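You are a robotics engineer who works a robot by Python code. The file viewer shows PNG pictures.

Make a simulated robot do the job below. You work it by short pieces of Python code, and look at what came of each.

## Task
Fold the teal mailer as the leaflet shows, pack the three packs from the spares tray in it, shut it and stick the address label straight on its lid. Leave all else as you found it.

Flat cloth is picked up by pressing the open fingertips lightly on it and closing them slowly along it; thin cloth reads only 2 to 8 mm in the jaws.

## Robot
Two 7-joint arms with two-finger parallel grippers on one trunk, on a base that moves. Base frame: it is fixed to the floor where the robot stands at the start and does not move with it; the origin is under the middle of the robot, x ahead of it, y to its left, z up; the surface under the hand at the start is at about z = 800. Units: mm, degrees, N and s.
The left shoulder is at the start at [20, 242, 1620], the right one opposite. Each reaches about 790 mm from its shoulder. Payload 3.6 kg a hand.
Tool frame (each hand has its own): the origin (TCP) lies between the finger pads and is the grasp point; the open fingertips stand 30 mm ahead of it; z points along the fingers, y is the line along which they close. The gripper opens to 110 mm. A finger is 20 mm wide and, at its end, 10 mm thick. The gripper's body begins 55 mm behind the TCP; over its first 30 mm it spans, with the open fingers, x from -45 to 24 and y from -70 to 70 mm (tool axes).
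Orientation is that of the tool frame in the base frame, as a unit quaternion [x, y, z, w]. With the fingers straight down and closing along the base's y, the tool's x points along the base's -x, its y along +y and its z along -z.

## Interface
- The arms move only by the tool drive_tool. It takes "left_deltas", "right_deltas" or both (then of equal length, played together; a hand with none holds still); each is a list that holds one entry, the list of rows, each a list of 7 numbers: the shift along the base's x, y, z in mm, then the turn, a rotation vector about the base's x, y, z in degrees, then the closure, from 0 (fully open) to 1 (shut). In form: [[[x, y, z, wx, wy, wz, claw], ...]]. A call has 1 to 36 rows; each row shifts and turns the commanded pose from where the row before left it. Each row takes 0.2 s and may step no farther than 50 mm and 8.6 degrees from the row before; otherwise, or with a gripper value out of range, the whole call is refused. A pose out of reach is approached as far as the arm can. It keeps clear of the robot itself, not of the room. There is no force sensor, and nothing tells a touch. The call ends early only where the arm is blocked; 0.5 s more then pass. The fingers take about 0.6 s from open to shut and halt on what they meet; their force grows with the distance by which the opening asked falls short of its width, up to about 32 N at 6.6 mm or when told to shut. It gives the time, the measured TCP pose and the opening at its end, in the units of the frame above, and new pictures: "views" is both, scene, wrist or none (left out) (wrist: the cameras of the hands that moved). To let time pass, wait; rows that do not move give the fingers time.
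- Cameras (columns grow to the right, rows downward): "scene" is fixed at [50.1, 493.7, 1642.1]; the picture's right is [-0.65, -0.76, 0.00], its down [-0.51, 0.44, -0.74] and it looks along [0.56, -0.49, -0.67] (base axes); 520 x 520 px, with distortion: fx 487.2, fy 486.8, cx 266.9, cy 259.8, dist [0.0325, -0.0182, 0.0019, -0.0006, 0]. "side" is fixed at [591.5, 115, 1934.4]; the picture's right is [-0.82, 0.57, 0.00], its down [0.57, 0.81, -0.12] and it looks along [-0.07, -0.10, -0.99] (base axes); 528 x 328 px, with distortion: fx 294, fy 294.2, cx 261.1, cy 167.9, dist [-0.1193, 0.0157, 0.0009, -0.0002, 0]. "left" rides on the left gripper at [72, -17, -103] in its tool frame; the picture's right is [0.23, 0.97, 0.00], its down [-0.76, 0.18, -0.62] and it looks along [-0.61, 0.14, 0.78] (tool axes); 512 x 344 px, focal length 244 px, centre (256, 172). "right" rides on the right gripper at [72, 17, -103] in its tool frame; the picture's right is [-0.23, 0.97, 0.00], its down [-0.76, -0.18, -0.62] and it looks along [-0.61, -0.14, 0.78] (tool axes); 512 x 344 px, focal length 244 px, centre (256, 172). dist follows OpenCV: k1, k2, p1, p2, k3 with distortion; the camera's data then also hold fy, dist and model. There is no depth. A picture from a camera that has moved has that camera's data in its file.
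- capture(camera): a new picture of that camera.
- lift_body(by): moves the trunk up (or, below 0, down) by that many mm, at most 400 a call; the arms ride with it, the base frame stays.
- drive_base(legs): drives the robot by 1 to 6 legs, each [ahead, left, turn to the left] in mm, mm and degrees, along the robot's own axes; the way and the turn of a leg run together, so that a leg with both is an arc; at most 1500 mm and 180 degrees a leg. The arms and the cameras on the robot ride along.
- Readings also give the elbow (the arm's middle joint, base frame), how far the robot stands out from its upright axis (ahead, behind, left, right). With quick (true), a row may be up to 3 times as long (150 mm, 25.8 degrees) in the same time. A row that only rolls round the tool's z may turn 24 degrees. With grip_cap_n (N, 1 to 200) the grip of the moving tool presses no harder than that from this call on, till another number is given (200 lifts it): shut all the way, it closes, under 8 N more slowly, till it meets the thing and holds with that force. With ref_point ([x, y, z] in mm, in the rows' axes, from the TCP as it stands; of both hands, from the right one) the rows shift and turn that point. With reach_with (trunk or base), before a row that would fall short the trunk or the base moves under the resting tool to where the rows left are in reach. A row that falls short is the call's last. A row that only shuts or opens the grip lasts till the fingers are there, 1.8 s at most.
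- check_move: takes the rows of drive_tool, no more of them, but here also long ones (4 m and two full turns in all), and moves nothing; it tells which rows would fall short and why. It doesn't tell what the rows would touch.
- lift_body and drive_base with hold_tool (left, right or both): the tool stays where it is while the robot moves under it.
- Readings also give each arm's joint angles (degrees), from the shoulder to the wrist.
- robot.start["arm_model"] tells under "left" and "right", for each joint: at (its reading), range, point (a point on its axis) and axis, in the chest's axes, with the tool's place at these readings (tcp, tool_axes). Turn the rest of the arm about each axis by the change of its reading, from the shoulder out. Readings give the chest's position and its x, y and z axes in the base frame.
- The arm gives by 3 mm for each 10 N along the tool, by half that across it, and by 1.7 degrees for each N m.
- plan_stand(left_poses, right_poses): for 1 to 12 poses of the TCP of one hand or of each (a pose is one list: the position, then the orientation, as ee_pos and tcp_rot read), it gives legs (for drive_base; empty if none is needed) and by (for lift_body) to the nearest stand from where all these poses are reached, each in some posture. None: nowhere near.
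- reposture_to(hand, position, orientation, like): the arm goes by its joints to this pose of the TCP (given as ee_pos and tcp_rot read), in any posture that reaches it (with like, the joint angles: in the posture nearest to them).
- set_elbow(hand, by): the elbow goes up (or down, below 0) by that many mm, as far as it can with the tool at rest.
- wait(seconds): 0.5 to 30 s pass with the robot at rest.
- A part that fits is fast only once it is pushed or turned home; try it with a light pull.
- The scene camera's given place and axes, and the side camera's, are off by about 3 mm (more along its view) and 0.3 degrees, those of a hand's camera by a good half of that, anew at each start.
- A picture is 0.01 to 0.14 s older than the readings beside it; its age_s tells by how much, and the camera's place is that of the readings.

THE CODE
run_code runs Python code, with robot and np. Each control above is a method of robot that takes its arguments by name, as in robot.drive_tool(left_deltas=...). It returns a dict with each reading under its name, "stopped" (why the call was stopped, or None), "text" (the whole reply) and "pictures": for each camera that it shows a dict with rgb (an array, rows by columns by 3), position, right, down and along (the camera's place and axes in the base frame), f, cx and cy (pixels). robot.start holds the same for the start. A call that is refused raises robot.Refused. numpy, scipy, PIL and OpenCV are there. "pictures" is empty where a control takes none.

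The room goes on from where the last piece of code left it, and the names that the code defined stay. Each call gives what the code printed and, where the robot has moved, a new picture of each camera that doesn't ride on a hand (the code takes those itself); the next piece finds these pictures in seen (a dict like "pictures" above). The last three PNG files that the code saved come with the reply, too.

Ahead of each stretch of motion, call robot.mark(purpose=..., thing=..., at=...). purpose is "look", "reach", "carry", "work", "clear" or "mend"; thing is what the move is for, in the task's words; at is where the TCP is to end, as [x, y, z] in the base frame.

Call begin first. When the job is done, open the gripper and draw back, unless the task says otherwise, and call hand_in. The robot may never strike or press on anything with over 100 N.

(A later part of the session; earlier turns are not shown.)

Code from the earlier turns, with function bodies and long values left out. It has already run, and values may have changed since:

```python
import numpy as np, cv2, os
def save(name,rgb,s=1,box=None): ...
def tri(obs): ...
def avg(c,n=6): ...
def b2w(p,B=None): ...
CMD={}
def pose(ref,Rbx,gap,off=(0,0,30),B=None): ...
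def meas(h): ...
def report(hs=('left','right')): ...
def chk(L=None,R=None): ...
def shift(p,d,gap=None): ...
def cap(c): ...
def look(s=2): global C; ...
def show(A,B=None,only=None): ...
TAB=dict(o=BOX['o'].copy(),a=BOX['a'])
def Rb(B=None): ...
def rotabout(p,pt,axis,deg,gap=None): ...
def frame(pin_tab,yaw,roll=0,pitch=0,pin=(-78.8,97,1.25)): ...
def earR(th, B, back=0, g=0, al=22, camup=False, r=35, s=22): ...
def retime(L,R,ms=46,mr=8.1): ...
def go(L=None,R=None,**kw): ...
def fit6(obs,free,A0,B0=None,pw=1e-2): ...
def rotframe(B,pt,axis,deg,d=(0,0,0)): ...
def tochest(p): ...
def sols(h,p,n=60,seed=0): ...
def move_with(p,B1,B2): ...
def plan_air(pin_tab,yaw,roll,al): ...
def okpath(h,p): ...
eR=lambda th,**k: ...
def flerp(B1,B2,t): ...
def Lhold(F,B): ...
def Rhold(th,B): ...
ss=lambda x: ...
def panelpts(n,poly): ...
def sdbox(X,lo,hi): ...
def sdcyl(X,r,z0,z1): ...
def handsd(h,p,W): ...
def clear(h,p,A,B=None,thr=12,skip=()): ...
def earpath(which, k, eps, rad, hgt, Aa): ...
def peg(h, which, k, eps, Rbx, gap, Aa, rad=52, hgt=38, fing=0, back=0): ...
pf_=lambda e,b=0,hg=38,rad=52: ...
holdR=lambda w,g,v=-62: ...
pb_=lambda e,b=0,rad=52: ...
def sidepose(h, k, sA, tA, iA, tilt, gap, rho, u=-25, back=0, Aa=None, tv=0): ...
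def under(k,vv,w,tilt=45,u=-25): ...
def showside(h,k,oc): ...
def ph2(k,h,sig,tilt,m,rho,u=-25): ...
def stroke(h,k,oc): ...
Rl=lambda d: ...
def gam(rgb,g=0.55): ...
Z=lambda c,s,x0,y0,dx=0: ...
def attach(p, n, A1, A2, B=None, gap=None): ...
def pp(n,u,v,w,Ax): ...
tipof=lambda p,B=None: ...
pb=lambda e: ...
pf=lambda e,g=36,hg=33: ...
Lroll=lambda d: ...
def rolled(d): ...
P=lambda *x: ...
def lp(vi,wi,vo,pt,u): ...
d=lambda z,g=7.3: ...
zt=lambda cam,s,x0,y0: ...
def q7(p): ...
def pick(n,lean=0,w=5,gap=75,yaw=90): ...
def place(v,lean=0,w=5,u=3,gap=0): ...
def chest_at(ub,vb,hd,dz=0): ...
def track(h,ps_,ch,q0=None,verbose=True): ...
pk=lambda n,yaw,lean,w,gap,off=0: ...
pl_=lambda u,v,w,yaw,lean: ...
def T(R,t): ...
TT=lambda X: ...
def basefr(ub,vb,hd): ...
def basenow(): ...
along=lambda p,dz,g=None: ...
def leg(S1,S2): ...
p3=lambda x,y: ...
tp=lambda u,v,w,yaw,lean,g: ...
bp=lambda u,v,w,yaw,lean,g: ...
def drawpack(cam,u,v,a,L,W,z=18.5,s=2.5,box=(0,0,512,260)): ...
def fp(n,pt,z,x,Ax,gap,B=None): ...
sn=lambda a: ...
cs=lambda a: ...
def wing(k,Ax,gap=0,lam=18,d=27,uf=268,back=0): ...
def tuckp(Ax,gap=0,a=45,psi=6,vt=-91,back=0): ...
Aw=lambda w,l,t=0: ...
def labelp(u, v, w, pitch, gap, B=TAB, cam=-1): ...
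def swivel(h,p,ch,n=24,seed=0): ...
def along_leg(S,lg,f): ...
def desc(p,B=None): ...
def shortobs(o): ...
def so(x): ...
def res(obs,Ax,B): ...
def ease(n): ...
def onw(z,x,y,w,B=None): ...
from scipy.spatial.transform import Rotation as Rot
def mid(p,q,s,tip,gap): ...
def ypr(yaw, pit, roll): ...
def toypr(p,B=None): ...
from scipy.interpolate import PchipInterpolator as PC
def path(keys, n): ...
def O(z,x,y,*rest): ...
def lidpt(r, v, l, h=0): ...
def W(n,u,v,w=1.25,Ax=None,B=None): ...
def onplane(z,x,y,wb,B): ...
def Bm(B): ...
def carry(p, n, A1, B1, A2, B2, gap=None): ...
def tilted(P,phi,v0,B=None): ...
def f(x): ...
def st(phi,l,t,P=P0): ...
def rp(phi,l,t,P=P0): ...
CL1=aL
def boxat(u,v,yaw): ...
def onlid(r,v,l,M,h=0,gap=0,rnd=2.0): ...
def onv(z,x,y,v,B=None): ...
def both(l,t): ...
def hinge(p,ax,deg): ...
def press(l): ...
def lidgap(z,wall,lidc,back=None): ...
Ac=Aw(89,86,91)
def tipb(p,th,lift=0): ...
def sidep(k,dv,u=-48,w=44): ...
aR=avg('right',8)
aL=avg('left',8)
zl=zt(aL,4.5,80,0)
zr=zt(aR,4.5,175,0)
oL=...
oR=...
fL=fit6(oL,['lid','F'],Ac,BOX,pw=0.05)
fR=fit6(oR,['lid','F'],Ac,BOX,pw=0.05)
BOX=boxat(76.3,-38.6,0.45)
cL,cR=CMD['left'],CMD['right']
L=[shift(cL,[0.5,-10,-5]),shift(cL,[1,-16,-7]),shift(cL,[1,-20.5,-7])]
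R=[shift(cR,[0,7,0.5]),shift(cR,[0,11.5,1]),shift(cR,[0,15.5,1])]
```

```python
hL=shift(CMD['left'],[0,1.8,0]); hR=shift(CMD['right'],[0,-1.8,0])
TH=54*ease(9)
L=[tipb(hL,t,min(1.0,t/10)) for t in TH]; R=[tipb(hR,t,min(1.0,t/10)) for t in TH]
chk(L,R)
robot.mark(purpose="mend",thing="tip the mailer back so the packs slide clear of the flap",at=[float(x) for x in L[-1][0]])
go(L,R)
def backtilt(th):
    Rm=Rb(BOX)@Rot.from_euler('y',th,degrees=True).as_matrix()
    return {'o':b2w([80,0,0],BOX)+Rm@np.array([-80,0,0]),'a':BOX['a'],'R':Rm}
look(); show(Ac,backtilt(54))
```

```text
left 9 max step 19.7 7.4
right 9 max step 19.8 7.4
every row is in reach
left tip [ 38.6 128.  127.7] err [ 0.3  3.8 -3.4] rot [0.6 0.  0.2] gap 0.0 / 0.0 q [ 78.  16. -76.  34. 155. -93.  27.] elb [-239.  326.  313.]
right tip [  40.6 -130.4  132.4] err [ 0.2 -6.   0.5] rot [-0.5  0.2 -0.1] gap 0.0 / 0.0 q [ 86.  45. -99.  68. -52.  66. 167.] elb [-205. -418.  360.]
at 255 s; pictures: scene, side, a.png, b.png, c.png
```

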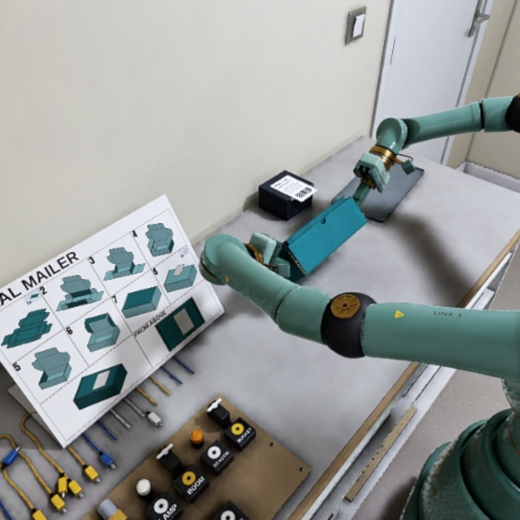

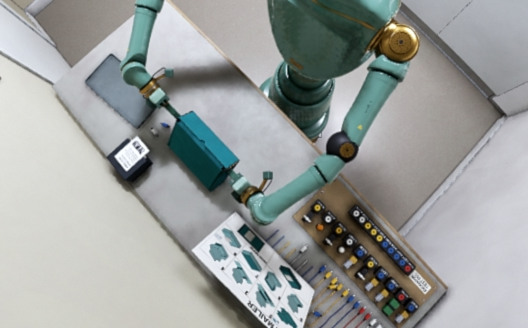

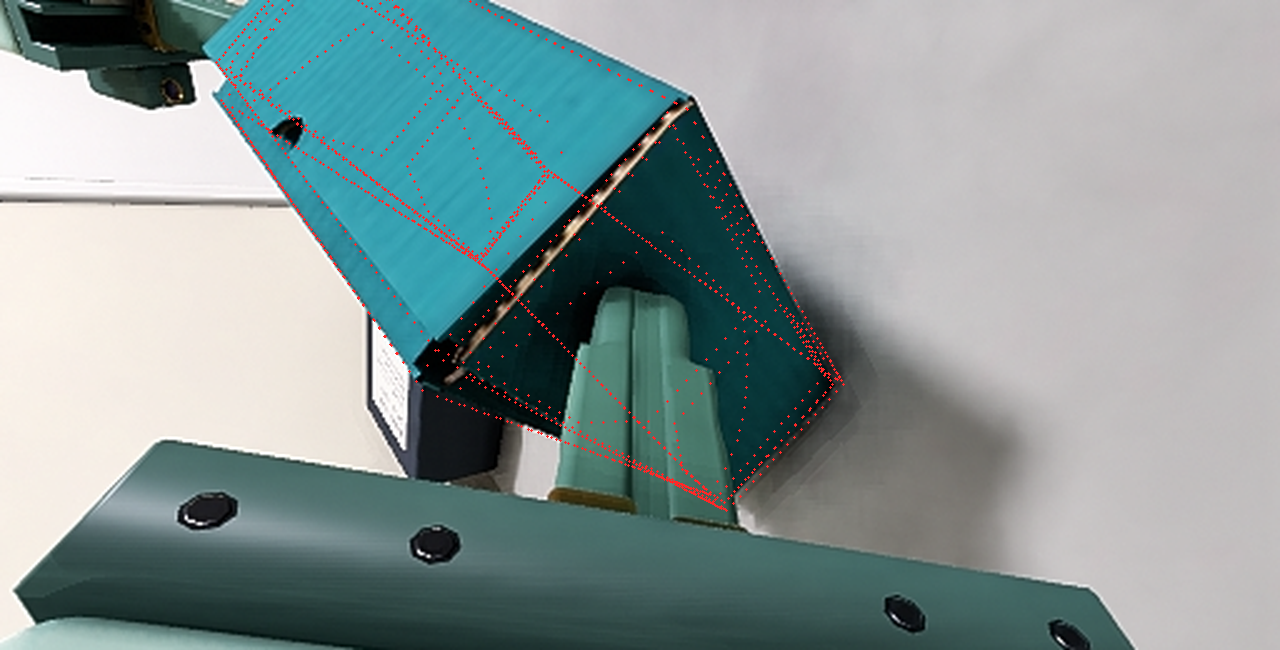

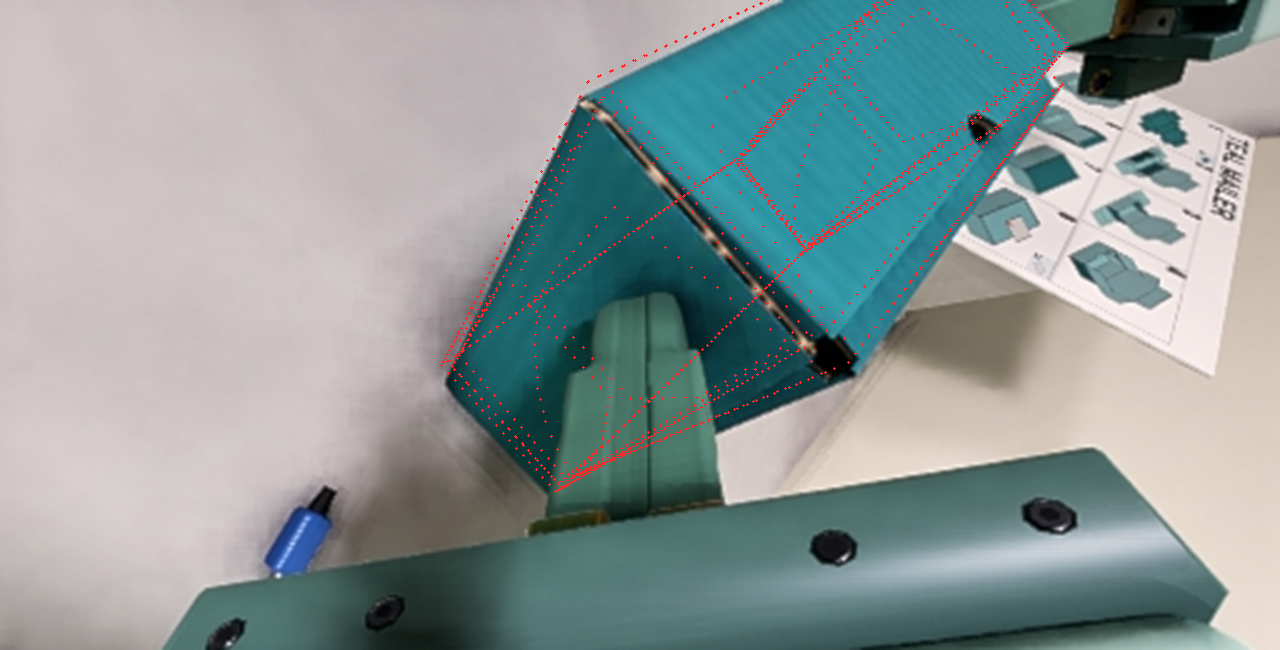

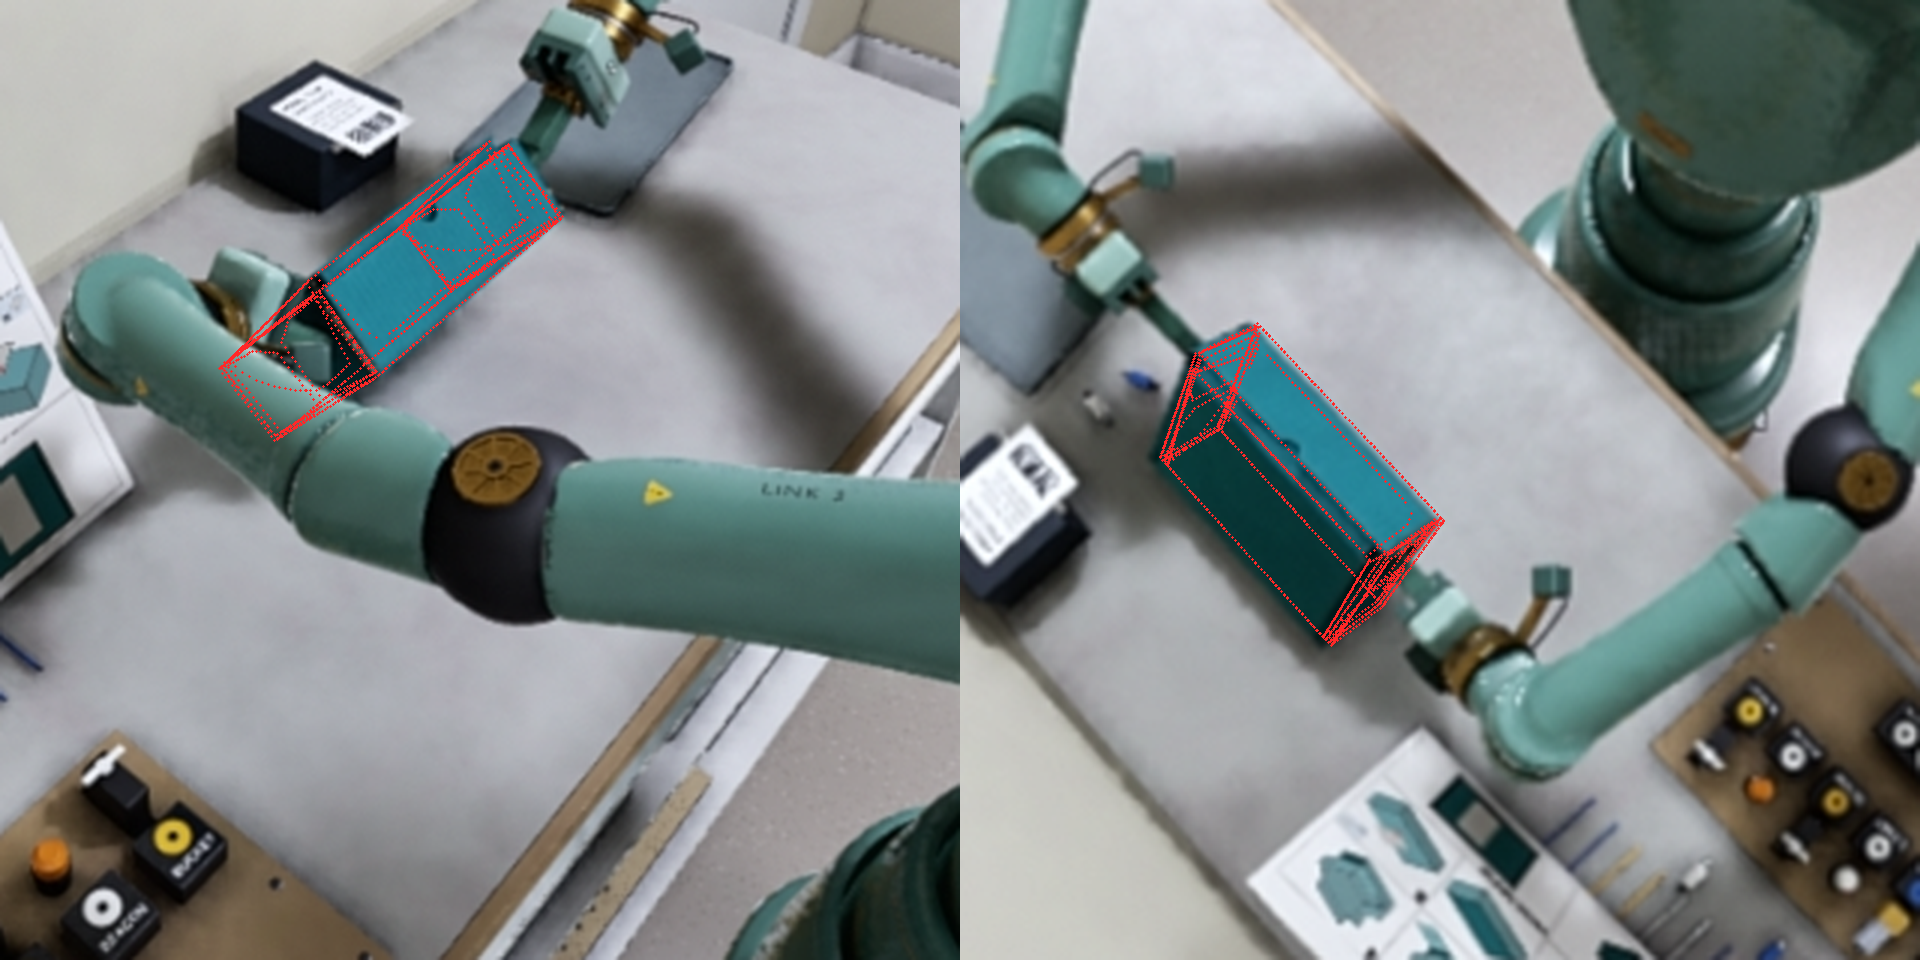

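```python
THd=54*(1-ease(9))
L=[tipb(hL,t,min(1.0,t/10)) for t in THd]; R=[tipb(hR,t,min(1.0,t/10)) for t in THd]
oL_=shift(hL,[0,12,0]); oR_=shift(hR,[0,-14,0])
t0=tipof(oL_); y0=toypr(oL_)
Mp=ypr(-42,55,0)
hovL=onlid(132,15,86,Mp,10)
keys=[(0,t0,y0,0),(3,(-50,146,92),(-56,31,-24),0),(6,(-50,85,116),(-47,47,-8),0),(9,tipof(hovL),(-42,55,0),0)]
L2=[hL,oL_]+path(keys,9); R2=[hR,oR_]+[shift(oR_,[0,-6,0])]*9
for l in L2: print(tipof(l),clear('left',l,Ac,BOX,16))
chk(L+L2,R+R2)
```

```text
[-50.  124.   42.8] f-/F:14 f+/eFL:3 f-/eFL:-2 f+/wL:10 f-/wL:4 f+/sL:0 f-/sL:-4 f-/tL:11 f+/iL:7 f-/iL:1
[-50.  136.   42.8] f+/eFL:15 f-/eFL:9 f+/sL:12 f-/sL:6 f-/iL:13
[-50.  143.   62.3] f-/eFL:16 f-/sL:12 f-/tL:12
[-50.  145.6  79. ] 
[-50. 146.  92.] 
[-50. 135. 103.] 
[-50.  110.5 112.2] 
[-50.  85. 116.] 
[-50.3  62.7 114.3] 
[-50.9  39.4 108.9] 
[-51.8  15.   98.8] f+/lid:9 f-/lid:8 f-/tuck:13
left 20 max step 29.4 7.7
right 20 max step 19.8 7.4
every row is in reach
at 255 s; pictures: scene, side
```

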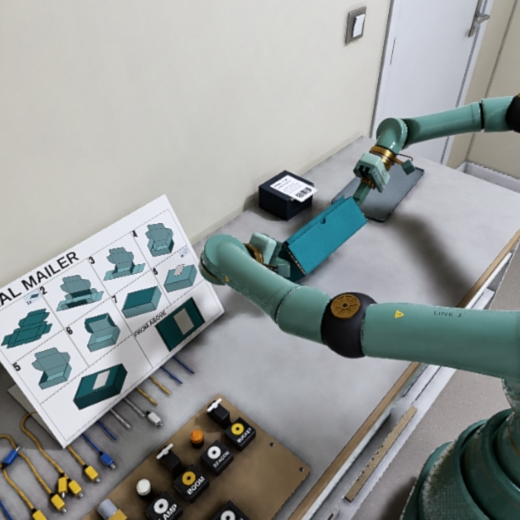

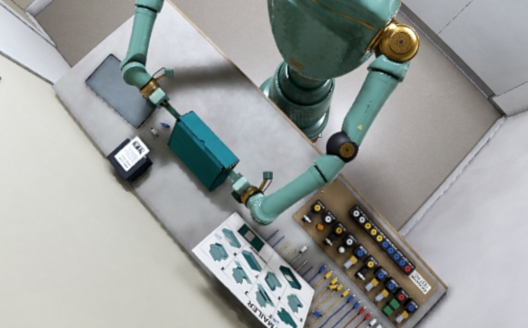

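```python
robot.mark(purpose="mend",thing="set the mailer flat again",at=[float(x) for x in hL[0]])
go(L+[hL,shift(hL,[0,14,0])],R+[hR,shift(hR,[0,-18,0])])
t0=tipof(CMD['left']); y0=toypr(CMD['left'])
keys=[(0,t0,y0,0),(3,(-50,147,92),(-56,31,-24),0),(6,(-50,85,117),(-47,47,-8),0),(9,tipof(hovL),(-42,55,0),0)]
L2=path(keys,9)+[onlid(132,15,86,Mp,2),onlid(132,15,88,Mp,0),onlid(132,15,90,Mp,0)]
robot.mark(purpose="work",thing="press the mailer's lid home",at=[float(x) for x in L2[-1][0]])
go(L2,None)
report(('right',))
look(); show(Aw(89,90,88),BOX)
```

```text
left tip [-50.2 138.   40.7] err [-0.2 -0.1 -1.9] rot [0.3 0.3 0.2] gap 0.0 / 0.0 q [ 34.  38. -48.  87. 119. -41. -30.] elb [-410.  420.  190.]
right tip [ -50.  -142.1   44.8] err [-0.7  0.2 -0. ] rot [-0.3  0.1 -0.2] gap 0.0 / 0.0 q [ 28.  60. -57. 102. -48.  13. 122.] elb [-349. -493.  248.]
left tip [-52.   16.   80.1] err [1.1 1.  1.3] rot [-0.  -0.1  0.1] gap 0.0 / 0.0 q [ 62.  22. -75. 102.  64. -76.  48.] elb [-288.  352.  239.]
right tip [ -49.8 -142.1   44.6] err [-0.5  0.2 -0.3] rot [-0.3 -0.  -0.3] gap 0.0 / 0.0 q [ 29.  60. -57. 102. -48.  13. 122.] elb [-346. -494.  250.]
at 261 s; pictures: scene, side, a.png, b.png, c.png
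```

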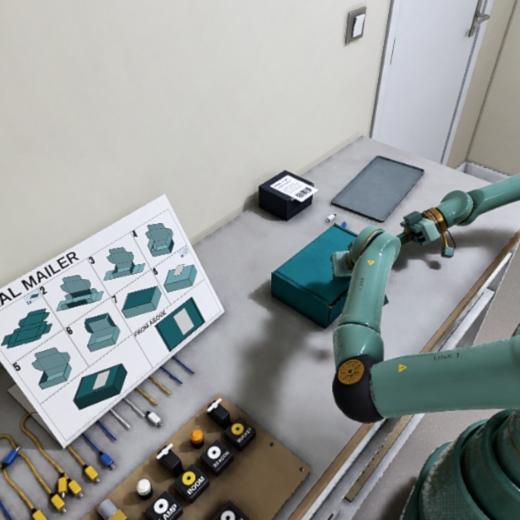

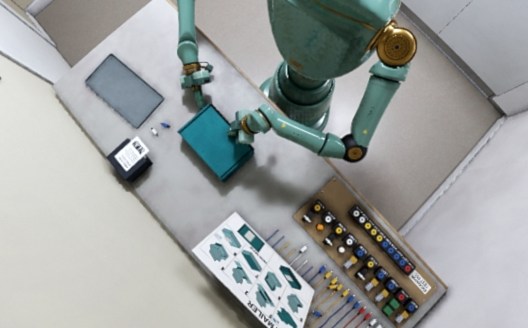

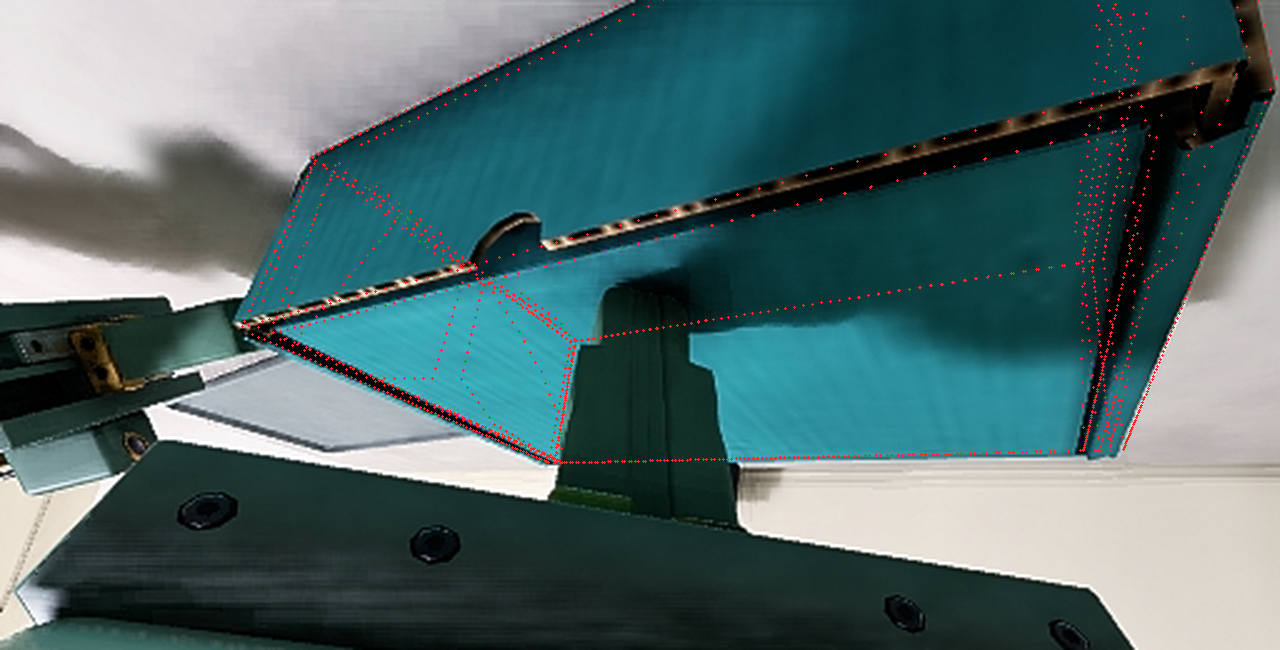

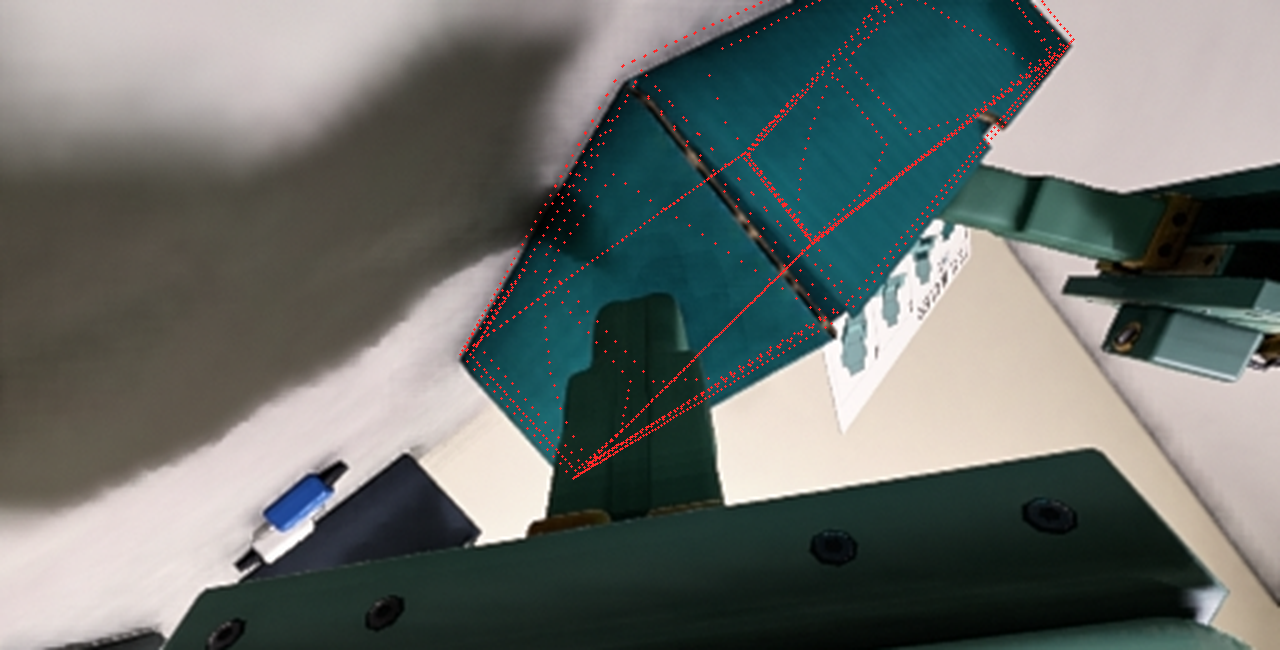

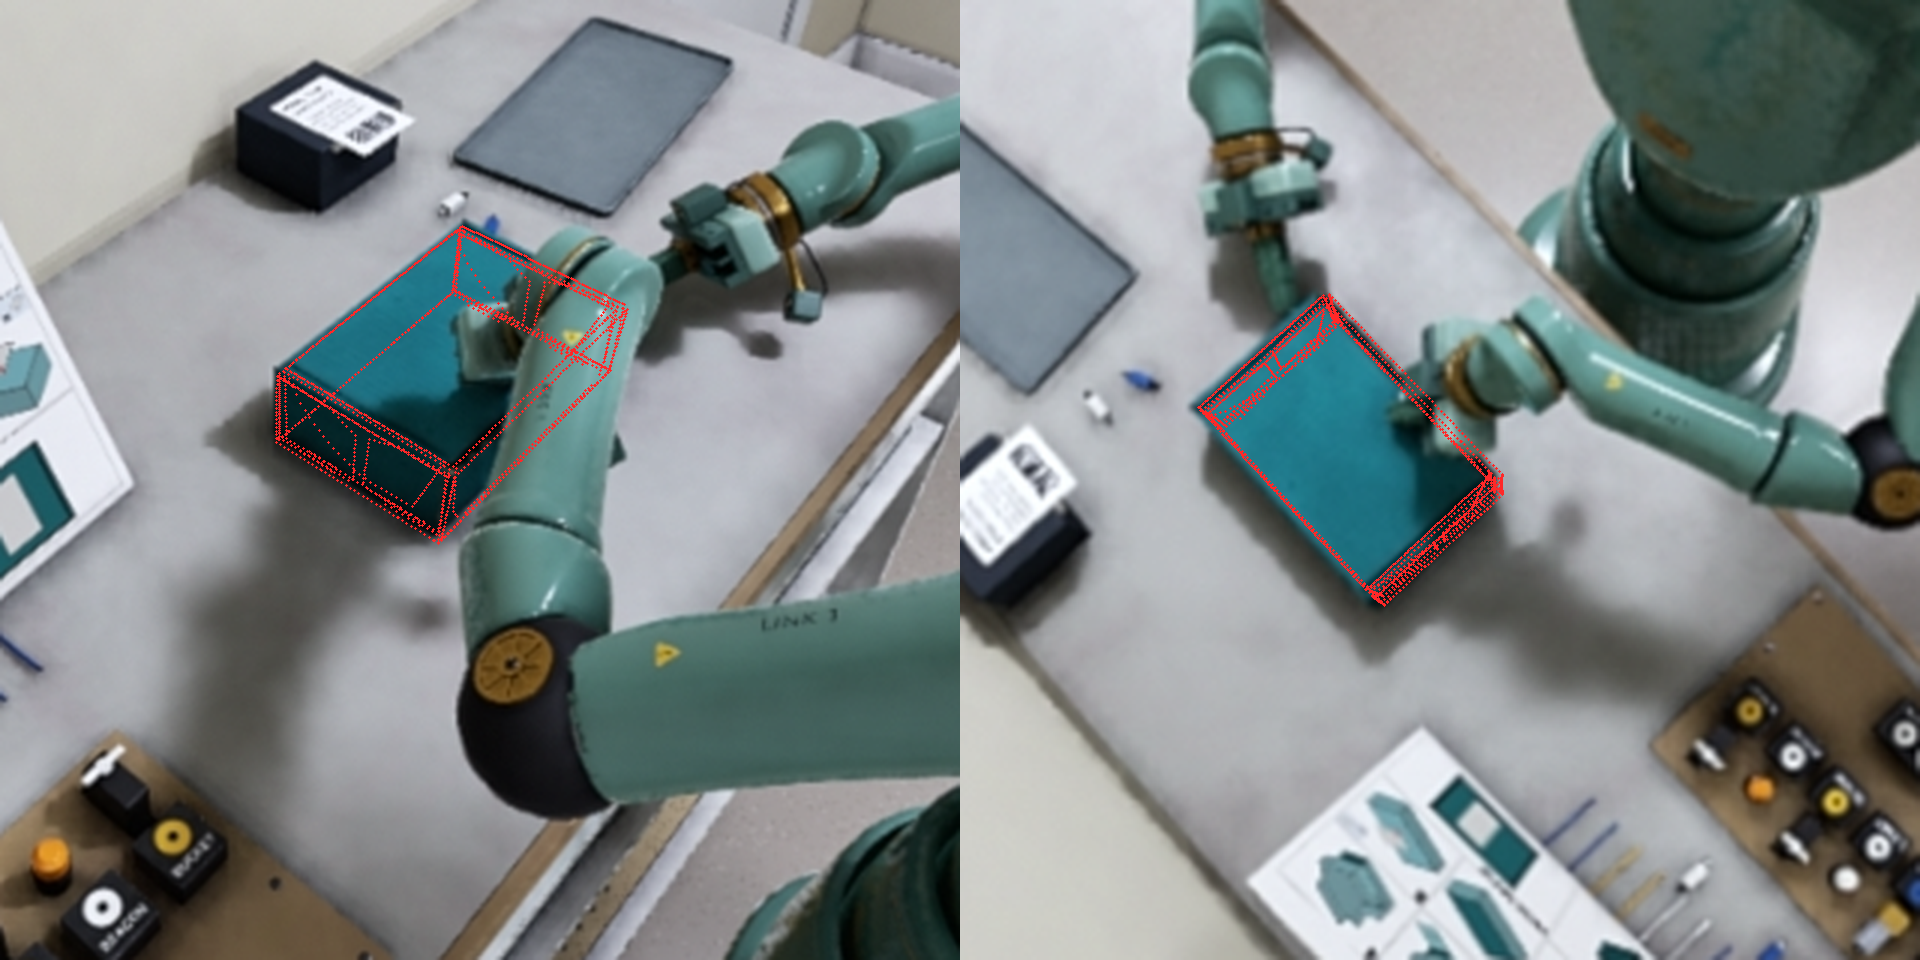

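```python
aL=avg('left',8); aS=avg('scene',10); aD=avg('side',10); aR=avg('right',6)
save('a.png',gam(aL['rgb'],0.6),3.6,(80,0,512,200)); save('b.png',gam(aS['rgb'],0.7),14,(252,163,326,226)); save('c.png',gam(aD['rgb'],0.7),18,(103,131,159,187))
```

```text
at 261 s; pictures: a.png, b.png, c.png
```

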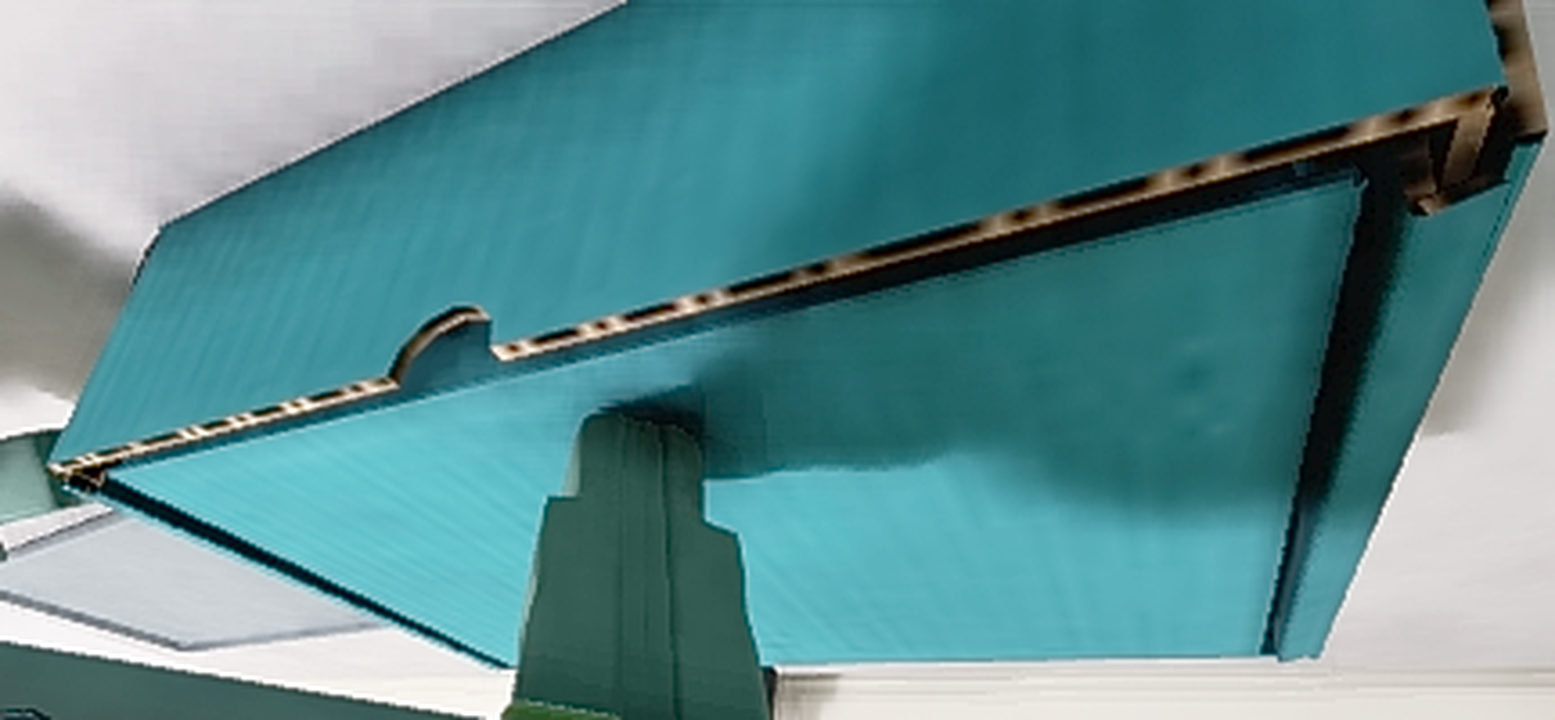

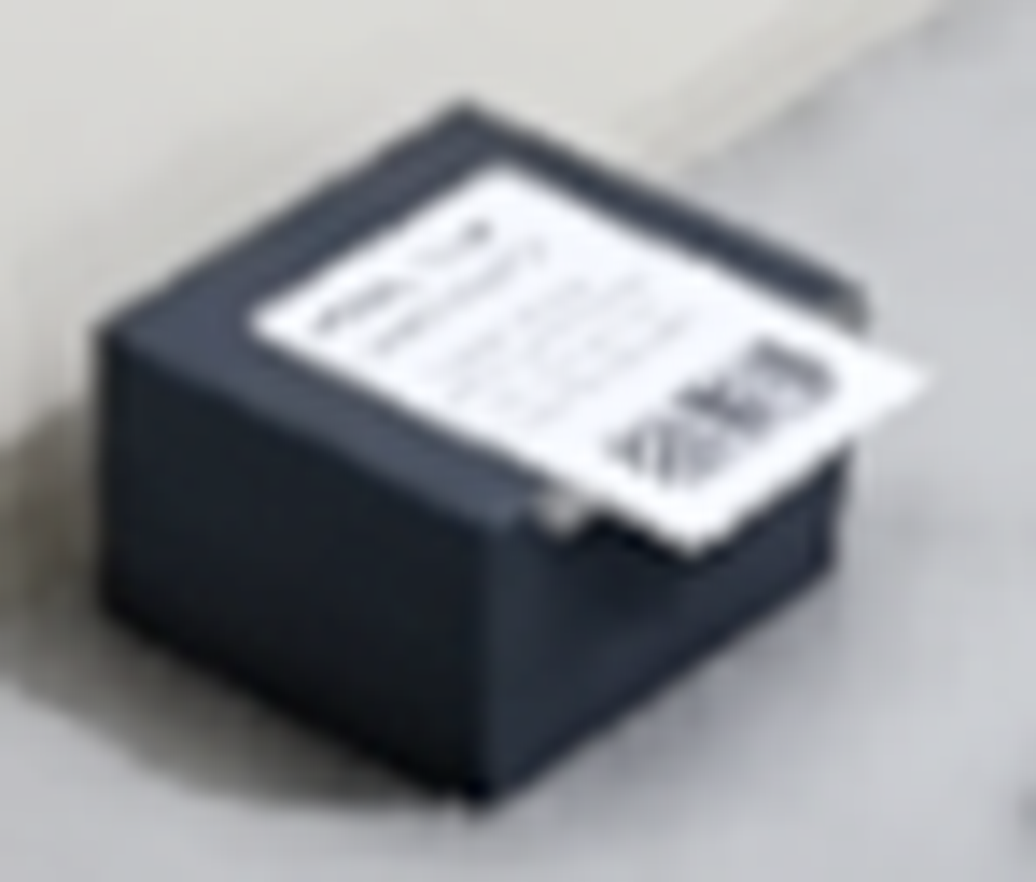

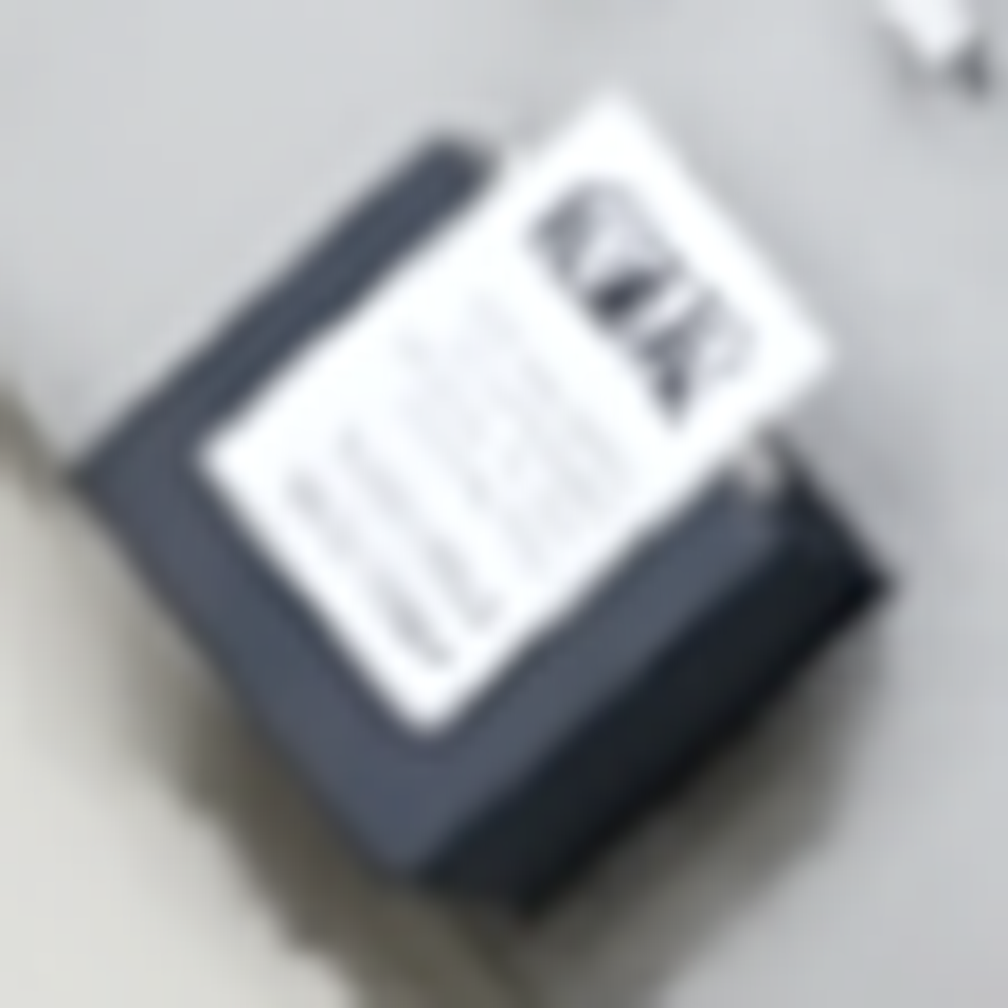

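```python
zl=zt(aL,3.6,80,0)
oL=[O(zl,1548,133,'sL',-78.5,196,0),O(zl,1320,657,'sL',78.5,196,0),O(zl,50,468,'F',-151.3,-120,0),O(zl,160,228,'F',-78.8,-120,0),O(zl,1498,88,'F',-151.3,119,0),O(zl,1360,182,'lid',307.5,112.5,0),O(zl,108,468,'lid',307.5,-112.5,0),O(zl,1262,653,'lid',151,112.5,0),O(zl,60,485,'sR',-78.5,-196,0)]
fL=fit6(oL,['lid','F'],Aw(89,90,88),BOX,pw=0.05)
zs=zt(aS,14,252,163); zd=zt(aD,18,103,131); z1=zt(CL1,2.5,0,0)
def o3(z,x,y):
    o=z(x,y); return (o[0],*np.ravel(o[1:]))
cor={'front right':[(940,377),(612,85),(309,378)],'front left':[(693,560),(840,360),(423,360)],'back left':[(243,323),(425,742),(547,455)],'back right':[(500,160),(190,457),(449,461)]}
for k,(s_,d_,l_) in cor.items():
    try:
        X=tri([o3(zs,*s_),o3(zd,*d_)]); X=X[0] if isinstance(X,tuple) else X
        Y=tri([o3(zs,*s_),o3(zd,*d_),o3(z1,*l_)]); Y=Y[0] if isinstance(Y,tuple) else Y
        print(k,TT(X),TT(Y))
    except Exception as e: print(k,e)
save('a.png',gam(aS['rgb'],0.8),7,(60,240,230,420)); save('b.png',gam(CL1['rgb'],0.8),9,(115,105,240,195))
```

```text
o [ 77.7 -40.6   0.2] yaw,roll,pitch [-0.2  0.1  0.1] {'lid': 91.3, 'F': 86.0} res [[-0.2, 0.7], [0.2, -0.7], [-0.4, 0.1], [0.3, -1.5], [-0.8, 0.2], [1.0, -1.8], [-1.1, 0.8], [-0.4, 1.1], [1.8, 0.6]]
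front right [ 283.9 -265.2   72.6] [ 284.  -264.9   72.9]
front left [ 285.9 -187.7   68.2] [ 284.9 -186.7   70.9]
back left [ 401.1 -185.3   74.4] [ 401.4 -186.4   73.3]
back right [ 401.  -267.3   74.2] [ 401.7 -267.7   72.9]
at 261 s; pictures: a.png, b.png
```

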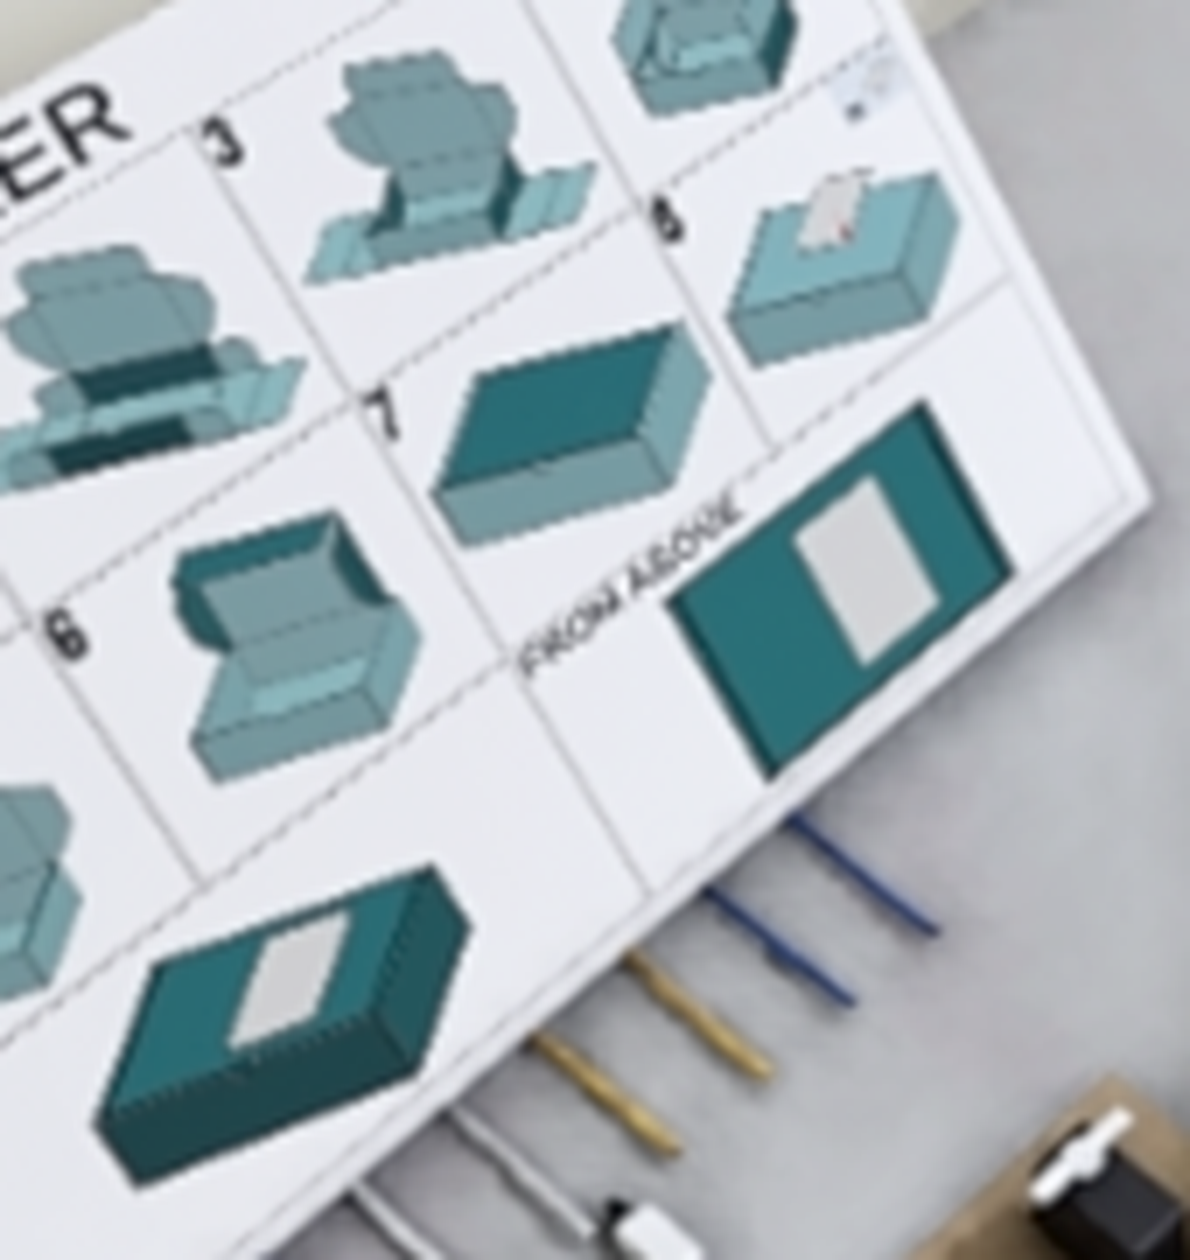

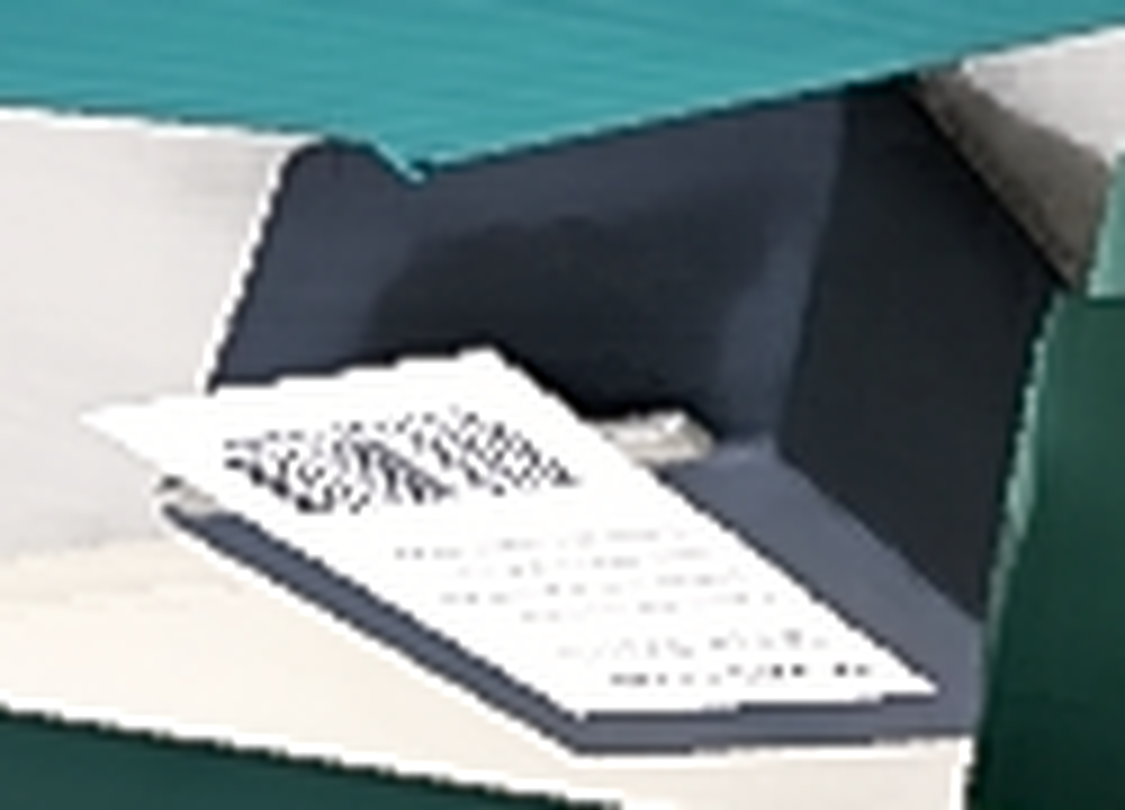

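```python
BOX=boxat(77.7,-39.5,0.0)
Ac=Aw(89,90,88)
def tpose(tip,y,gap): return pose(tip,ypr(*y),gap,B=TAB)
def tpath(keys,n):
    S=[k[0] for k in keys]; V=np.array([list(k[1])+list(k[2])+[k[3]] for k in keys],float)
    f=PC(S,V,axis=0); return [tpose(v[:3],v[3:6],v[6]) for v in f(np.linspace(S[0],S[-1],n+1)[1:])]
print(desc(labelp(304,-224,75,15,0),TAB),toypr(labelp(304,-224,75,15,0),TAB))
t0=tipof(CMD['right'],TAB); y0=toypr(CMD['right'],TAB); print(t0,y0)
pre=(262,-224,86)
keys=[(0,t0,y0,0),(3,(45,-200,75),(52,21,14),4),(9,(130,-226,112),(24,18,-42),20),(14,(215,-226,102),(4,15.5,-84),28),(17,pre,(0,15,-90),28)]
R=tpath(keys,17)
t0=tipof(CMD['left']); y0=toypr(CMD['left'])
keys=[(0,t0,y0,0),(3,t0+[2,4,22],y0,0),(10,(10,95,125),(-58,52,0),0),(17,(10,95,125),(-58,52,0),0)]
L=path(keys,17)
def low(p):
    pts=[(x,y,z) for x in (-45,24) for y in (-70,70) for z in (-55,-85)]+[(72,17,-103)]
    P=np.array([TT(p[0]+p[1]@np.array(q,float)) for q in pts]); i=P[:-1,2].argmin(); return P[i],P[-1]
for r in R: print(tipof(r,TAB),*low(r),clear('right',r,Ac,BOX,20))
g=tpose((304,-224,75),(0,15,-90),28); print(low(g),clear('right',g,Ac,BOX,40))
chk(L+[L[-1]]*3,R+[g,shift(g,[4,0,25]),shift(g,[0,0,50])])
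```

```text
tip [ 304. -224.   75.] x[-0. -1. -0.] y[-0.26  0.   -0.97] z[ 0.97  0.   -0.26] claw 1.000 [  0.  15. -90.]
[  28.  -181.2   45. ] [60. 22. 32.]
[  31.9 -188.    56. ] [  23.1 -298.9   38.3] [ -85.4 -284.9   52.6] f+/sR:18 f+/tR:18
[  37.8 -194.3   66.2] [  29.4 -306.    53.2] [ -79.8 -290.5   57.6] 
[  45. -200.   75.] [  36.2 -312.1   67.9] [ -72.7 -295.5   61.3] 
[  54.5 -205.6   83.2] [  44.2 -317.8   83.7] [ -63.1 -300.3   64.6] 
[  67.  -211.4   91.6] [ -45.  -223.5   94.9] [ -50.5 -305.4   68.9] 
[  81.7 -216.9   99.4] [ -30.4 -226.1   91.3] [ -35.8 -310.3   74.3] 
[  97.6 -221.6  105.9] [ -13.2 -229.    87.1] [ -20.1 -314.6   80.3] 
[ 114.  -224.8  110.3] [   5.1 -231.9   82.3] [  -4.4 -317.4   86.4] 
[ 130. -226.  112.] [  23.3 -234.2   76.8] [  10.6 -318.1   91.4] 
[ 146.2 -226.   111.4] [  41.7 -236.7   70.4] [  25.4 -317.3   95.9] 
[ 163.3 -226.   109.9] [  61.1 -240.5   64.7] [  40.5 -315.6  101.5] 
[ 180.8 -226.   107.7] [  80.2 -244.6   60.6] [  55.7 -312.6  107.4] 
[ 198.2 -226.   105. ] [  98.3 -248.    57.7] [  70.7 -308.7  112.1] 
[ 215. -226.  102.] [ 115.2 -249.6   55.2] [  85.5 -305.1  114. ] 
[ 231.  -225.7   98. ] [ 131.1 -249.7   51.7] [ 100.  -301.7  112.9] 
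[ 246.7 -224.9   92.4] [ 146.6 -249.2   46.6] [ 114.5 -298.4  109.6] 
[ 262. -224.   86.] [ 161.8 -179.    40.4] [ 129.1 -296.   104. ] mot/sR:19 mot/tR:20
(array([ 203.8, -179. ,   29.4]), array([ 171.1, -296. ,   93. ])) wr/eFR:35 bar/B:39 mot/B:22 wr/B:33 bar/eBR:39 mot/eBR:23 wr/eBR:32 mot/lid:29 wr/lid:31 mot/wR:29 wr/wR:31 bar/sR:36 mot/sR:20 wr/sR:23 bar/tR:36 mot/tR:20 wr/tR:23 mot/iR:26 wr/iR:28
left 20 max step 21.8 3.6
right 20 max step 43.4 9.8
every row is in reach
at 261 s; pictures: scene, side
```

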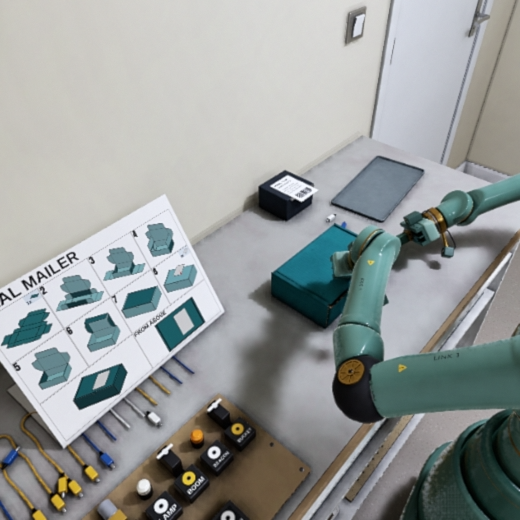

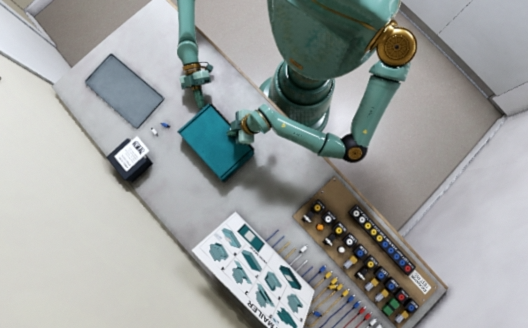

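```python
robot.mark(purpose="reach",thing="the address label",at=[float(x) for x in R[-1][0]])
go(L,R)
look(); show(Ac,BOX)
aR=avg('right',8); save('b.png',gam(aR['rgb'],0.8),2.5)
```

```text
left tip [  8.2  95.  123.9] err [-1.8 -0.1 -1. ] rot [0.1 0.2 0.3] gap 0.0 / 0.0 q [ 68.  29. -66.  87.  94. -70.   3.] elb [-289.  387.  281.]
right tip [ 182.2 -186.    87.2] err [-2.2 -1.6  1. ] rot [ 0.4 -0.3  0.1] gap 27.8 / 28.0 q [  75.   34. -106.   75.   -2.  -62.   46.] elb [-192. -367.  301.]
at 265 s; pictures: scene, side, a.png, c.png, b.png
```

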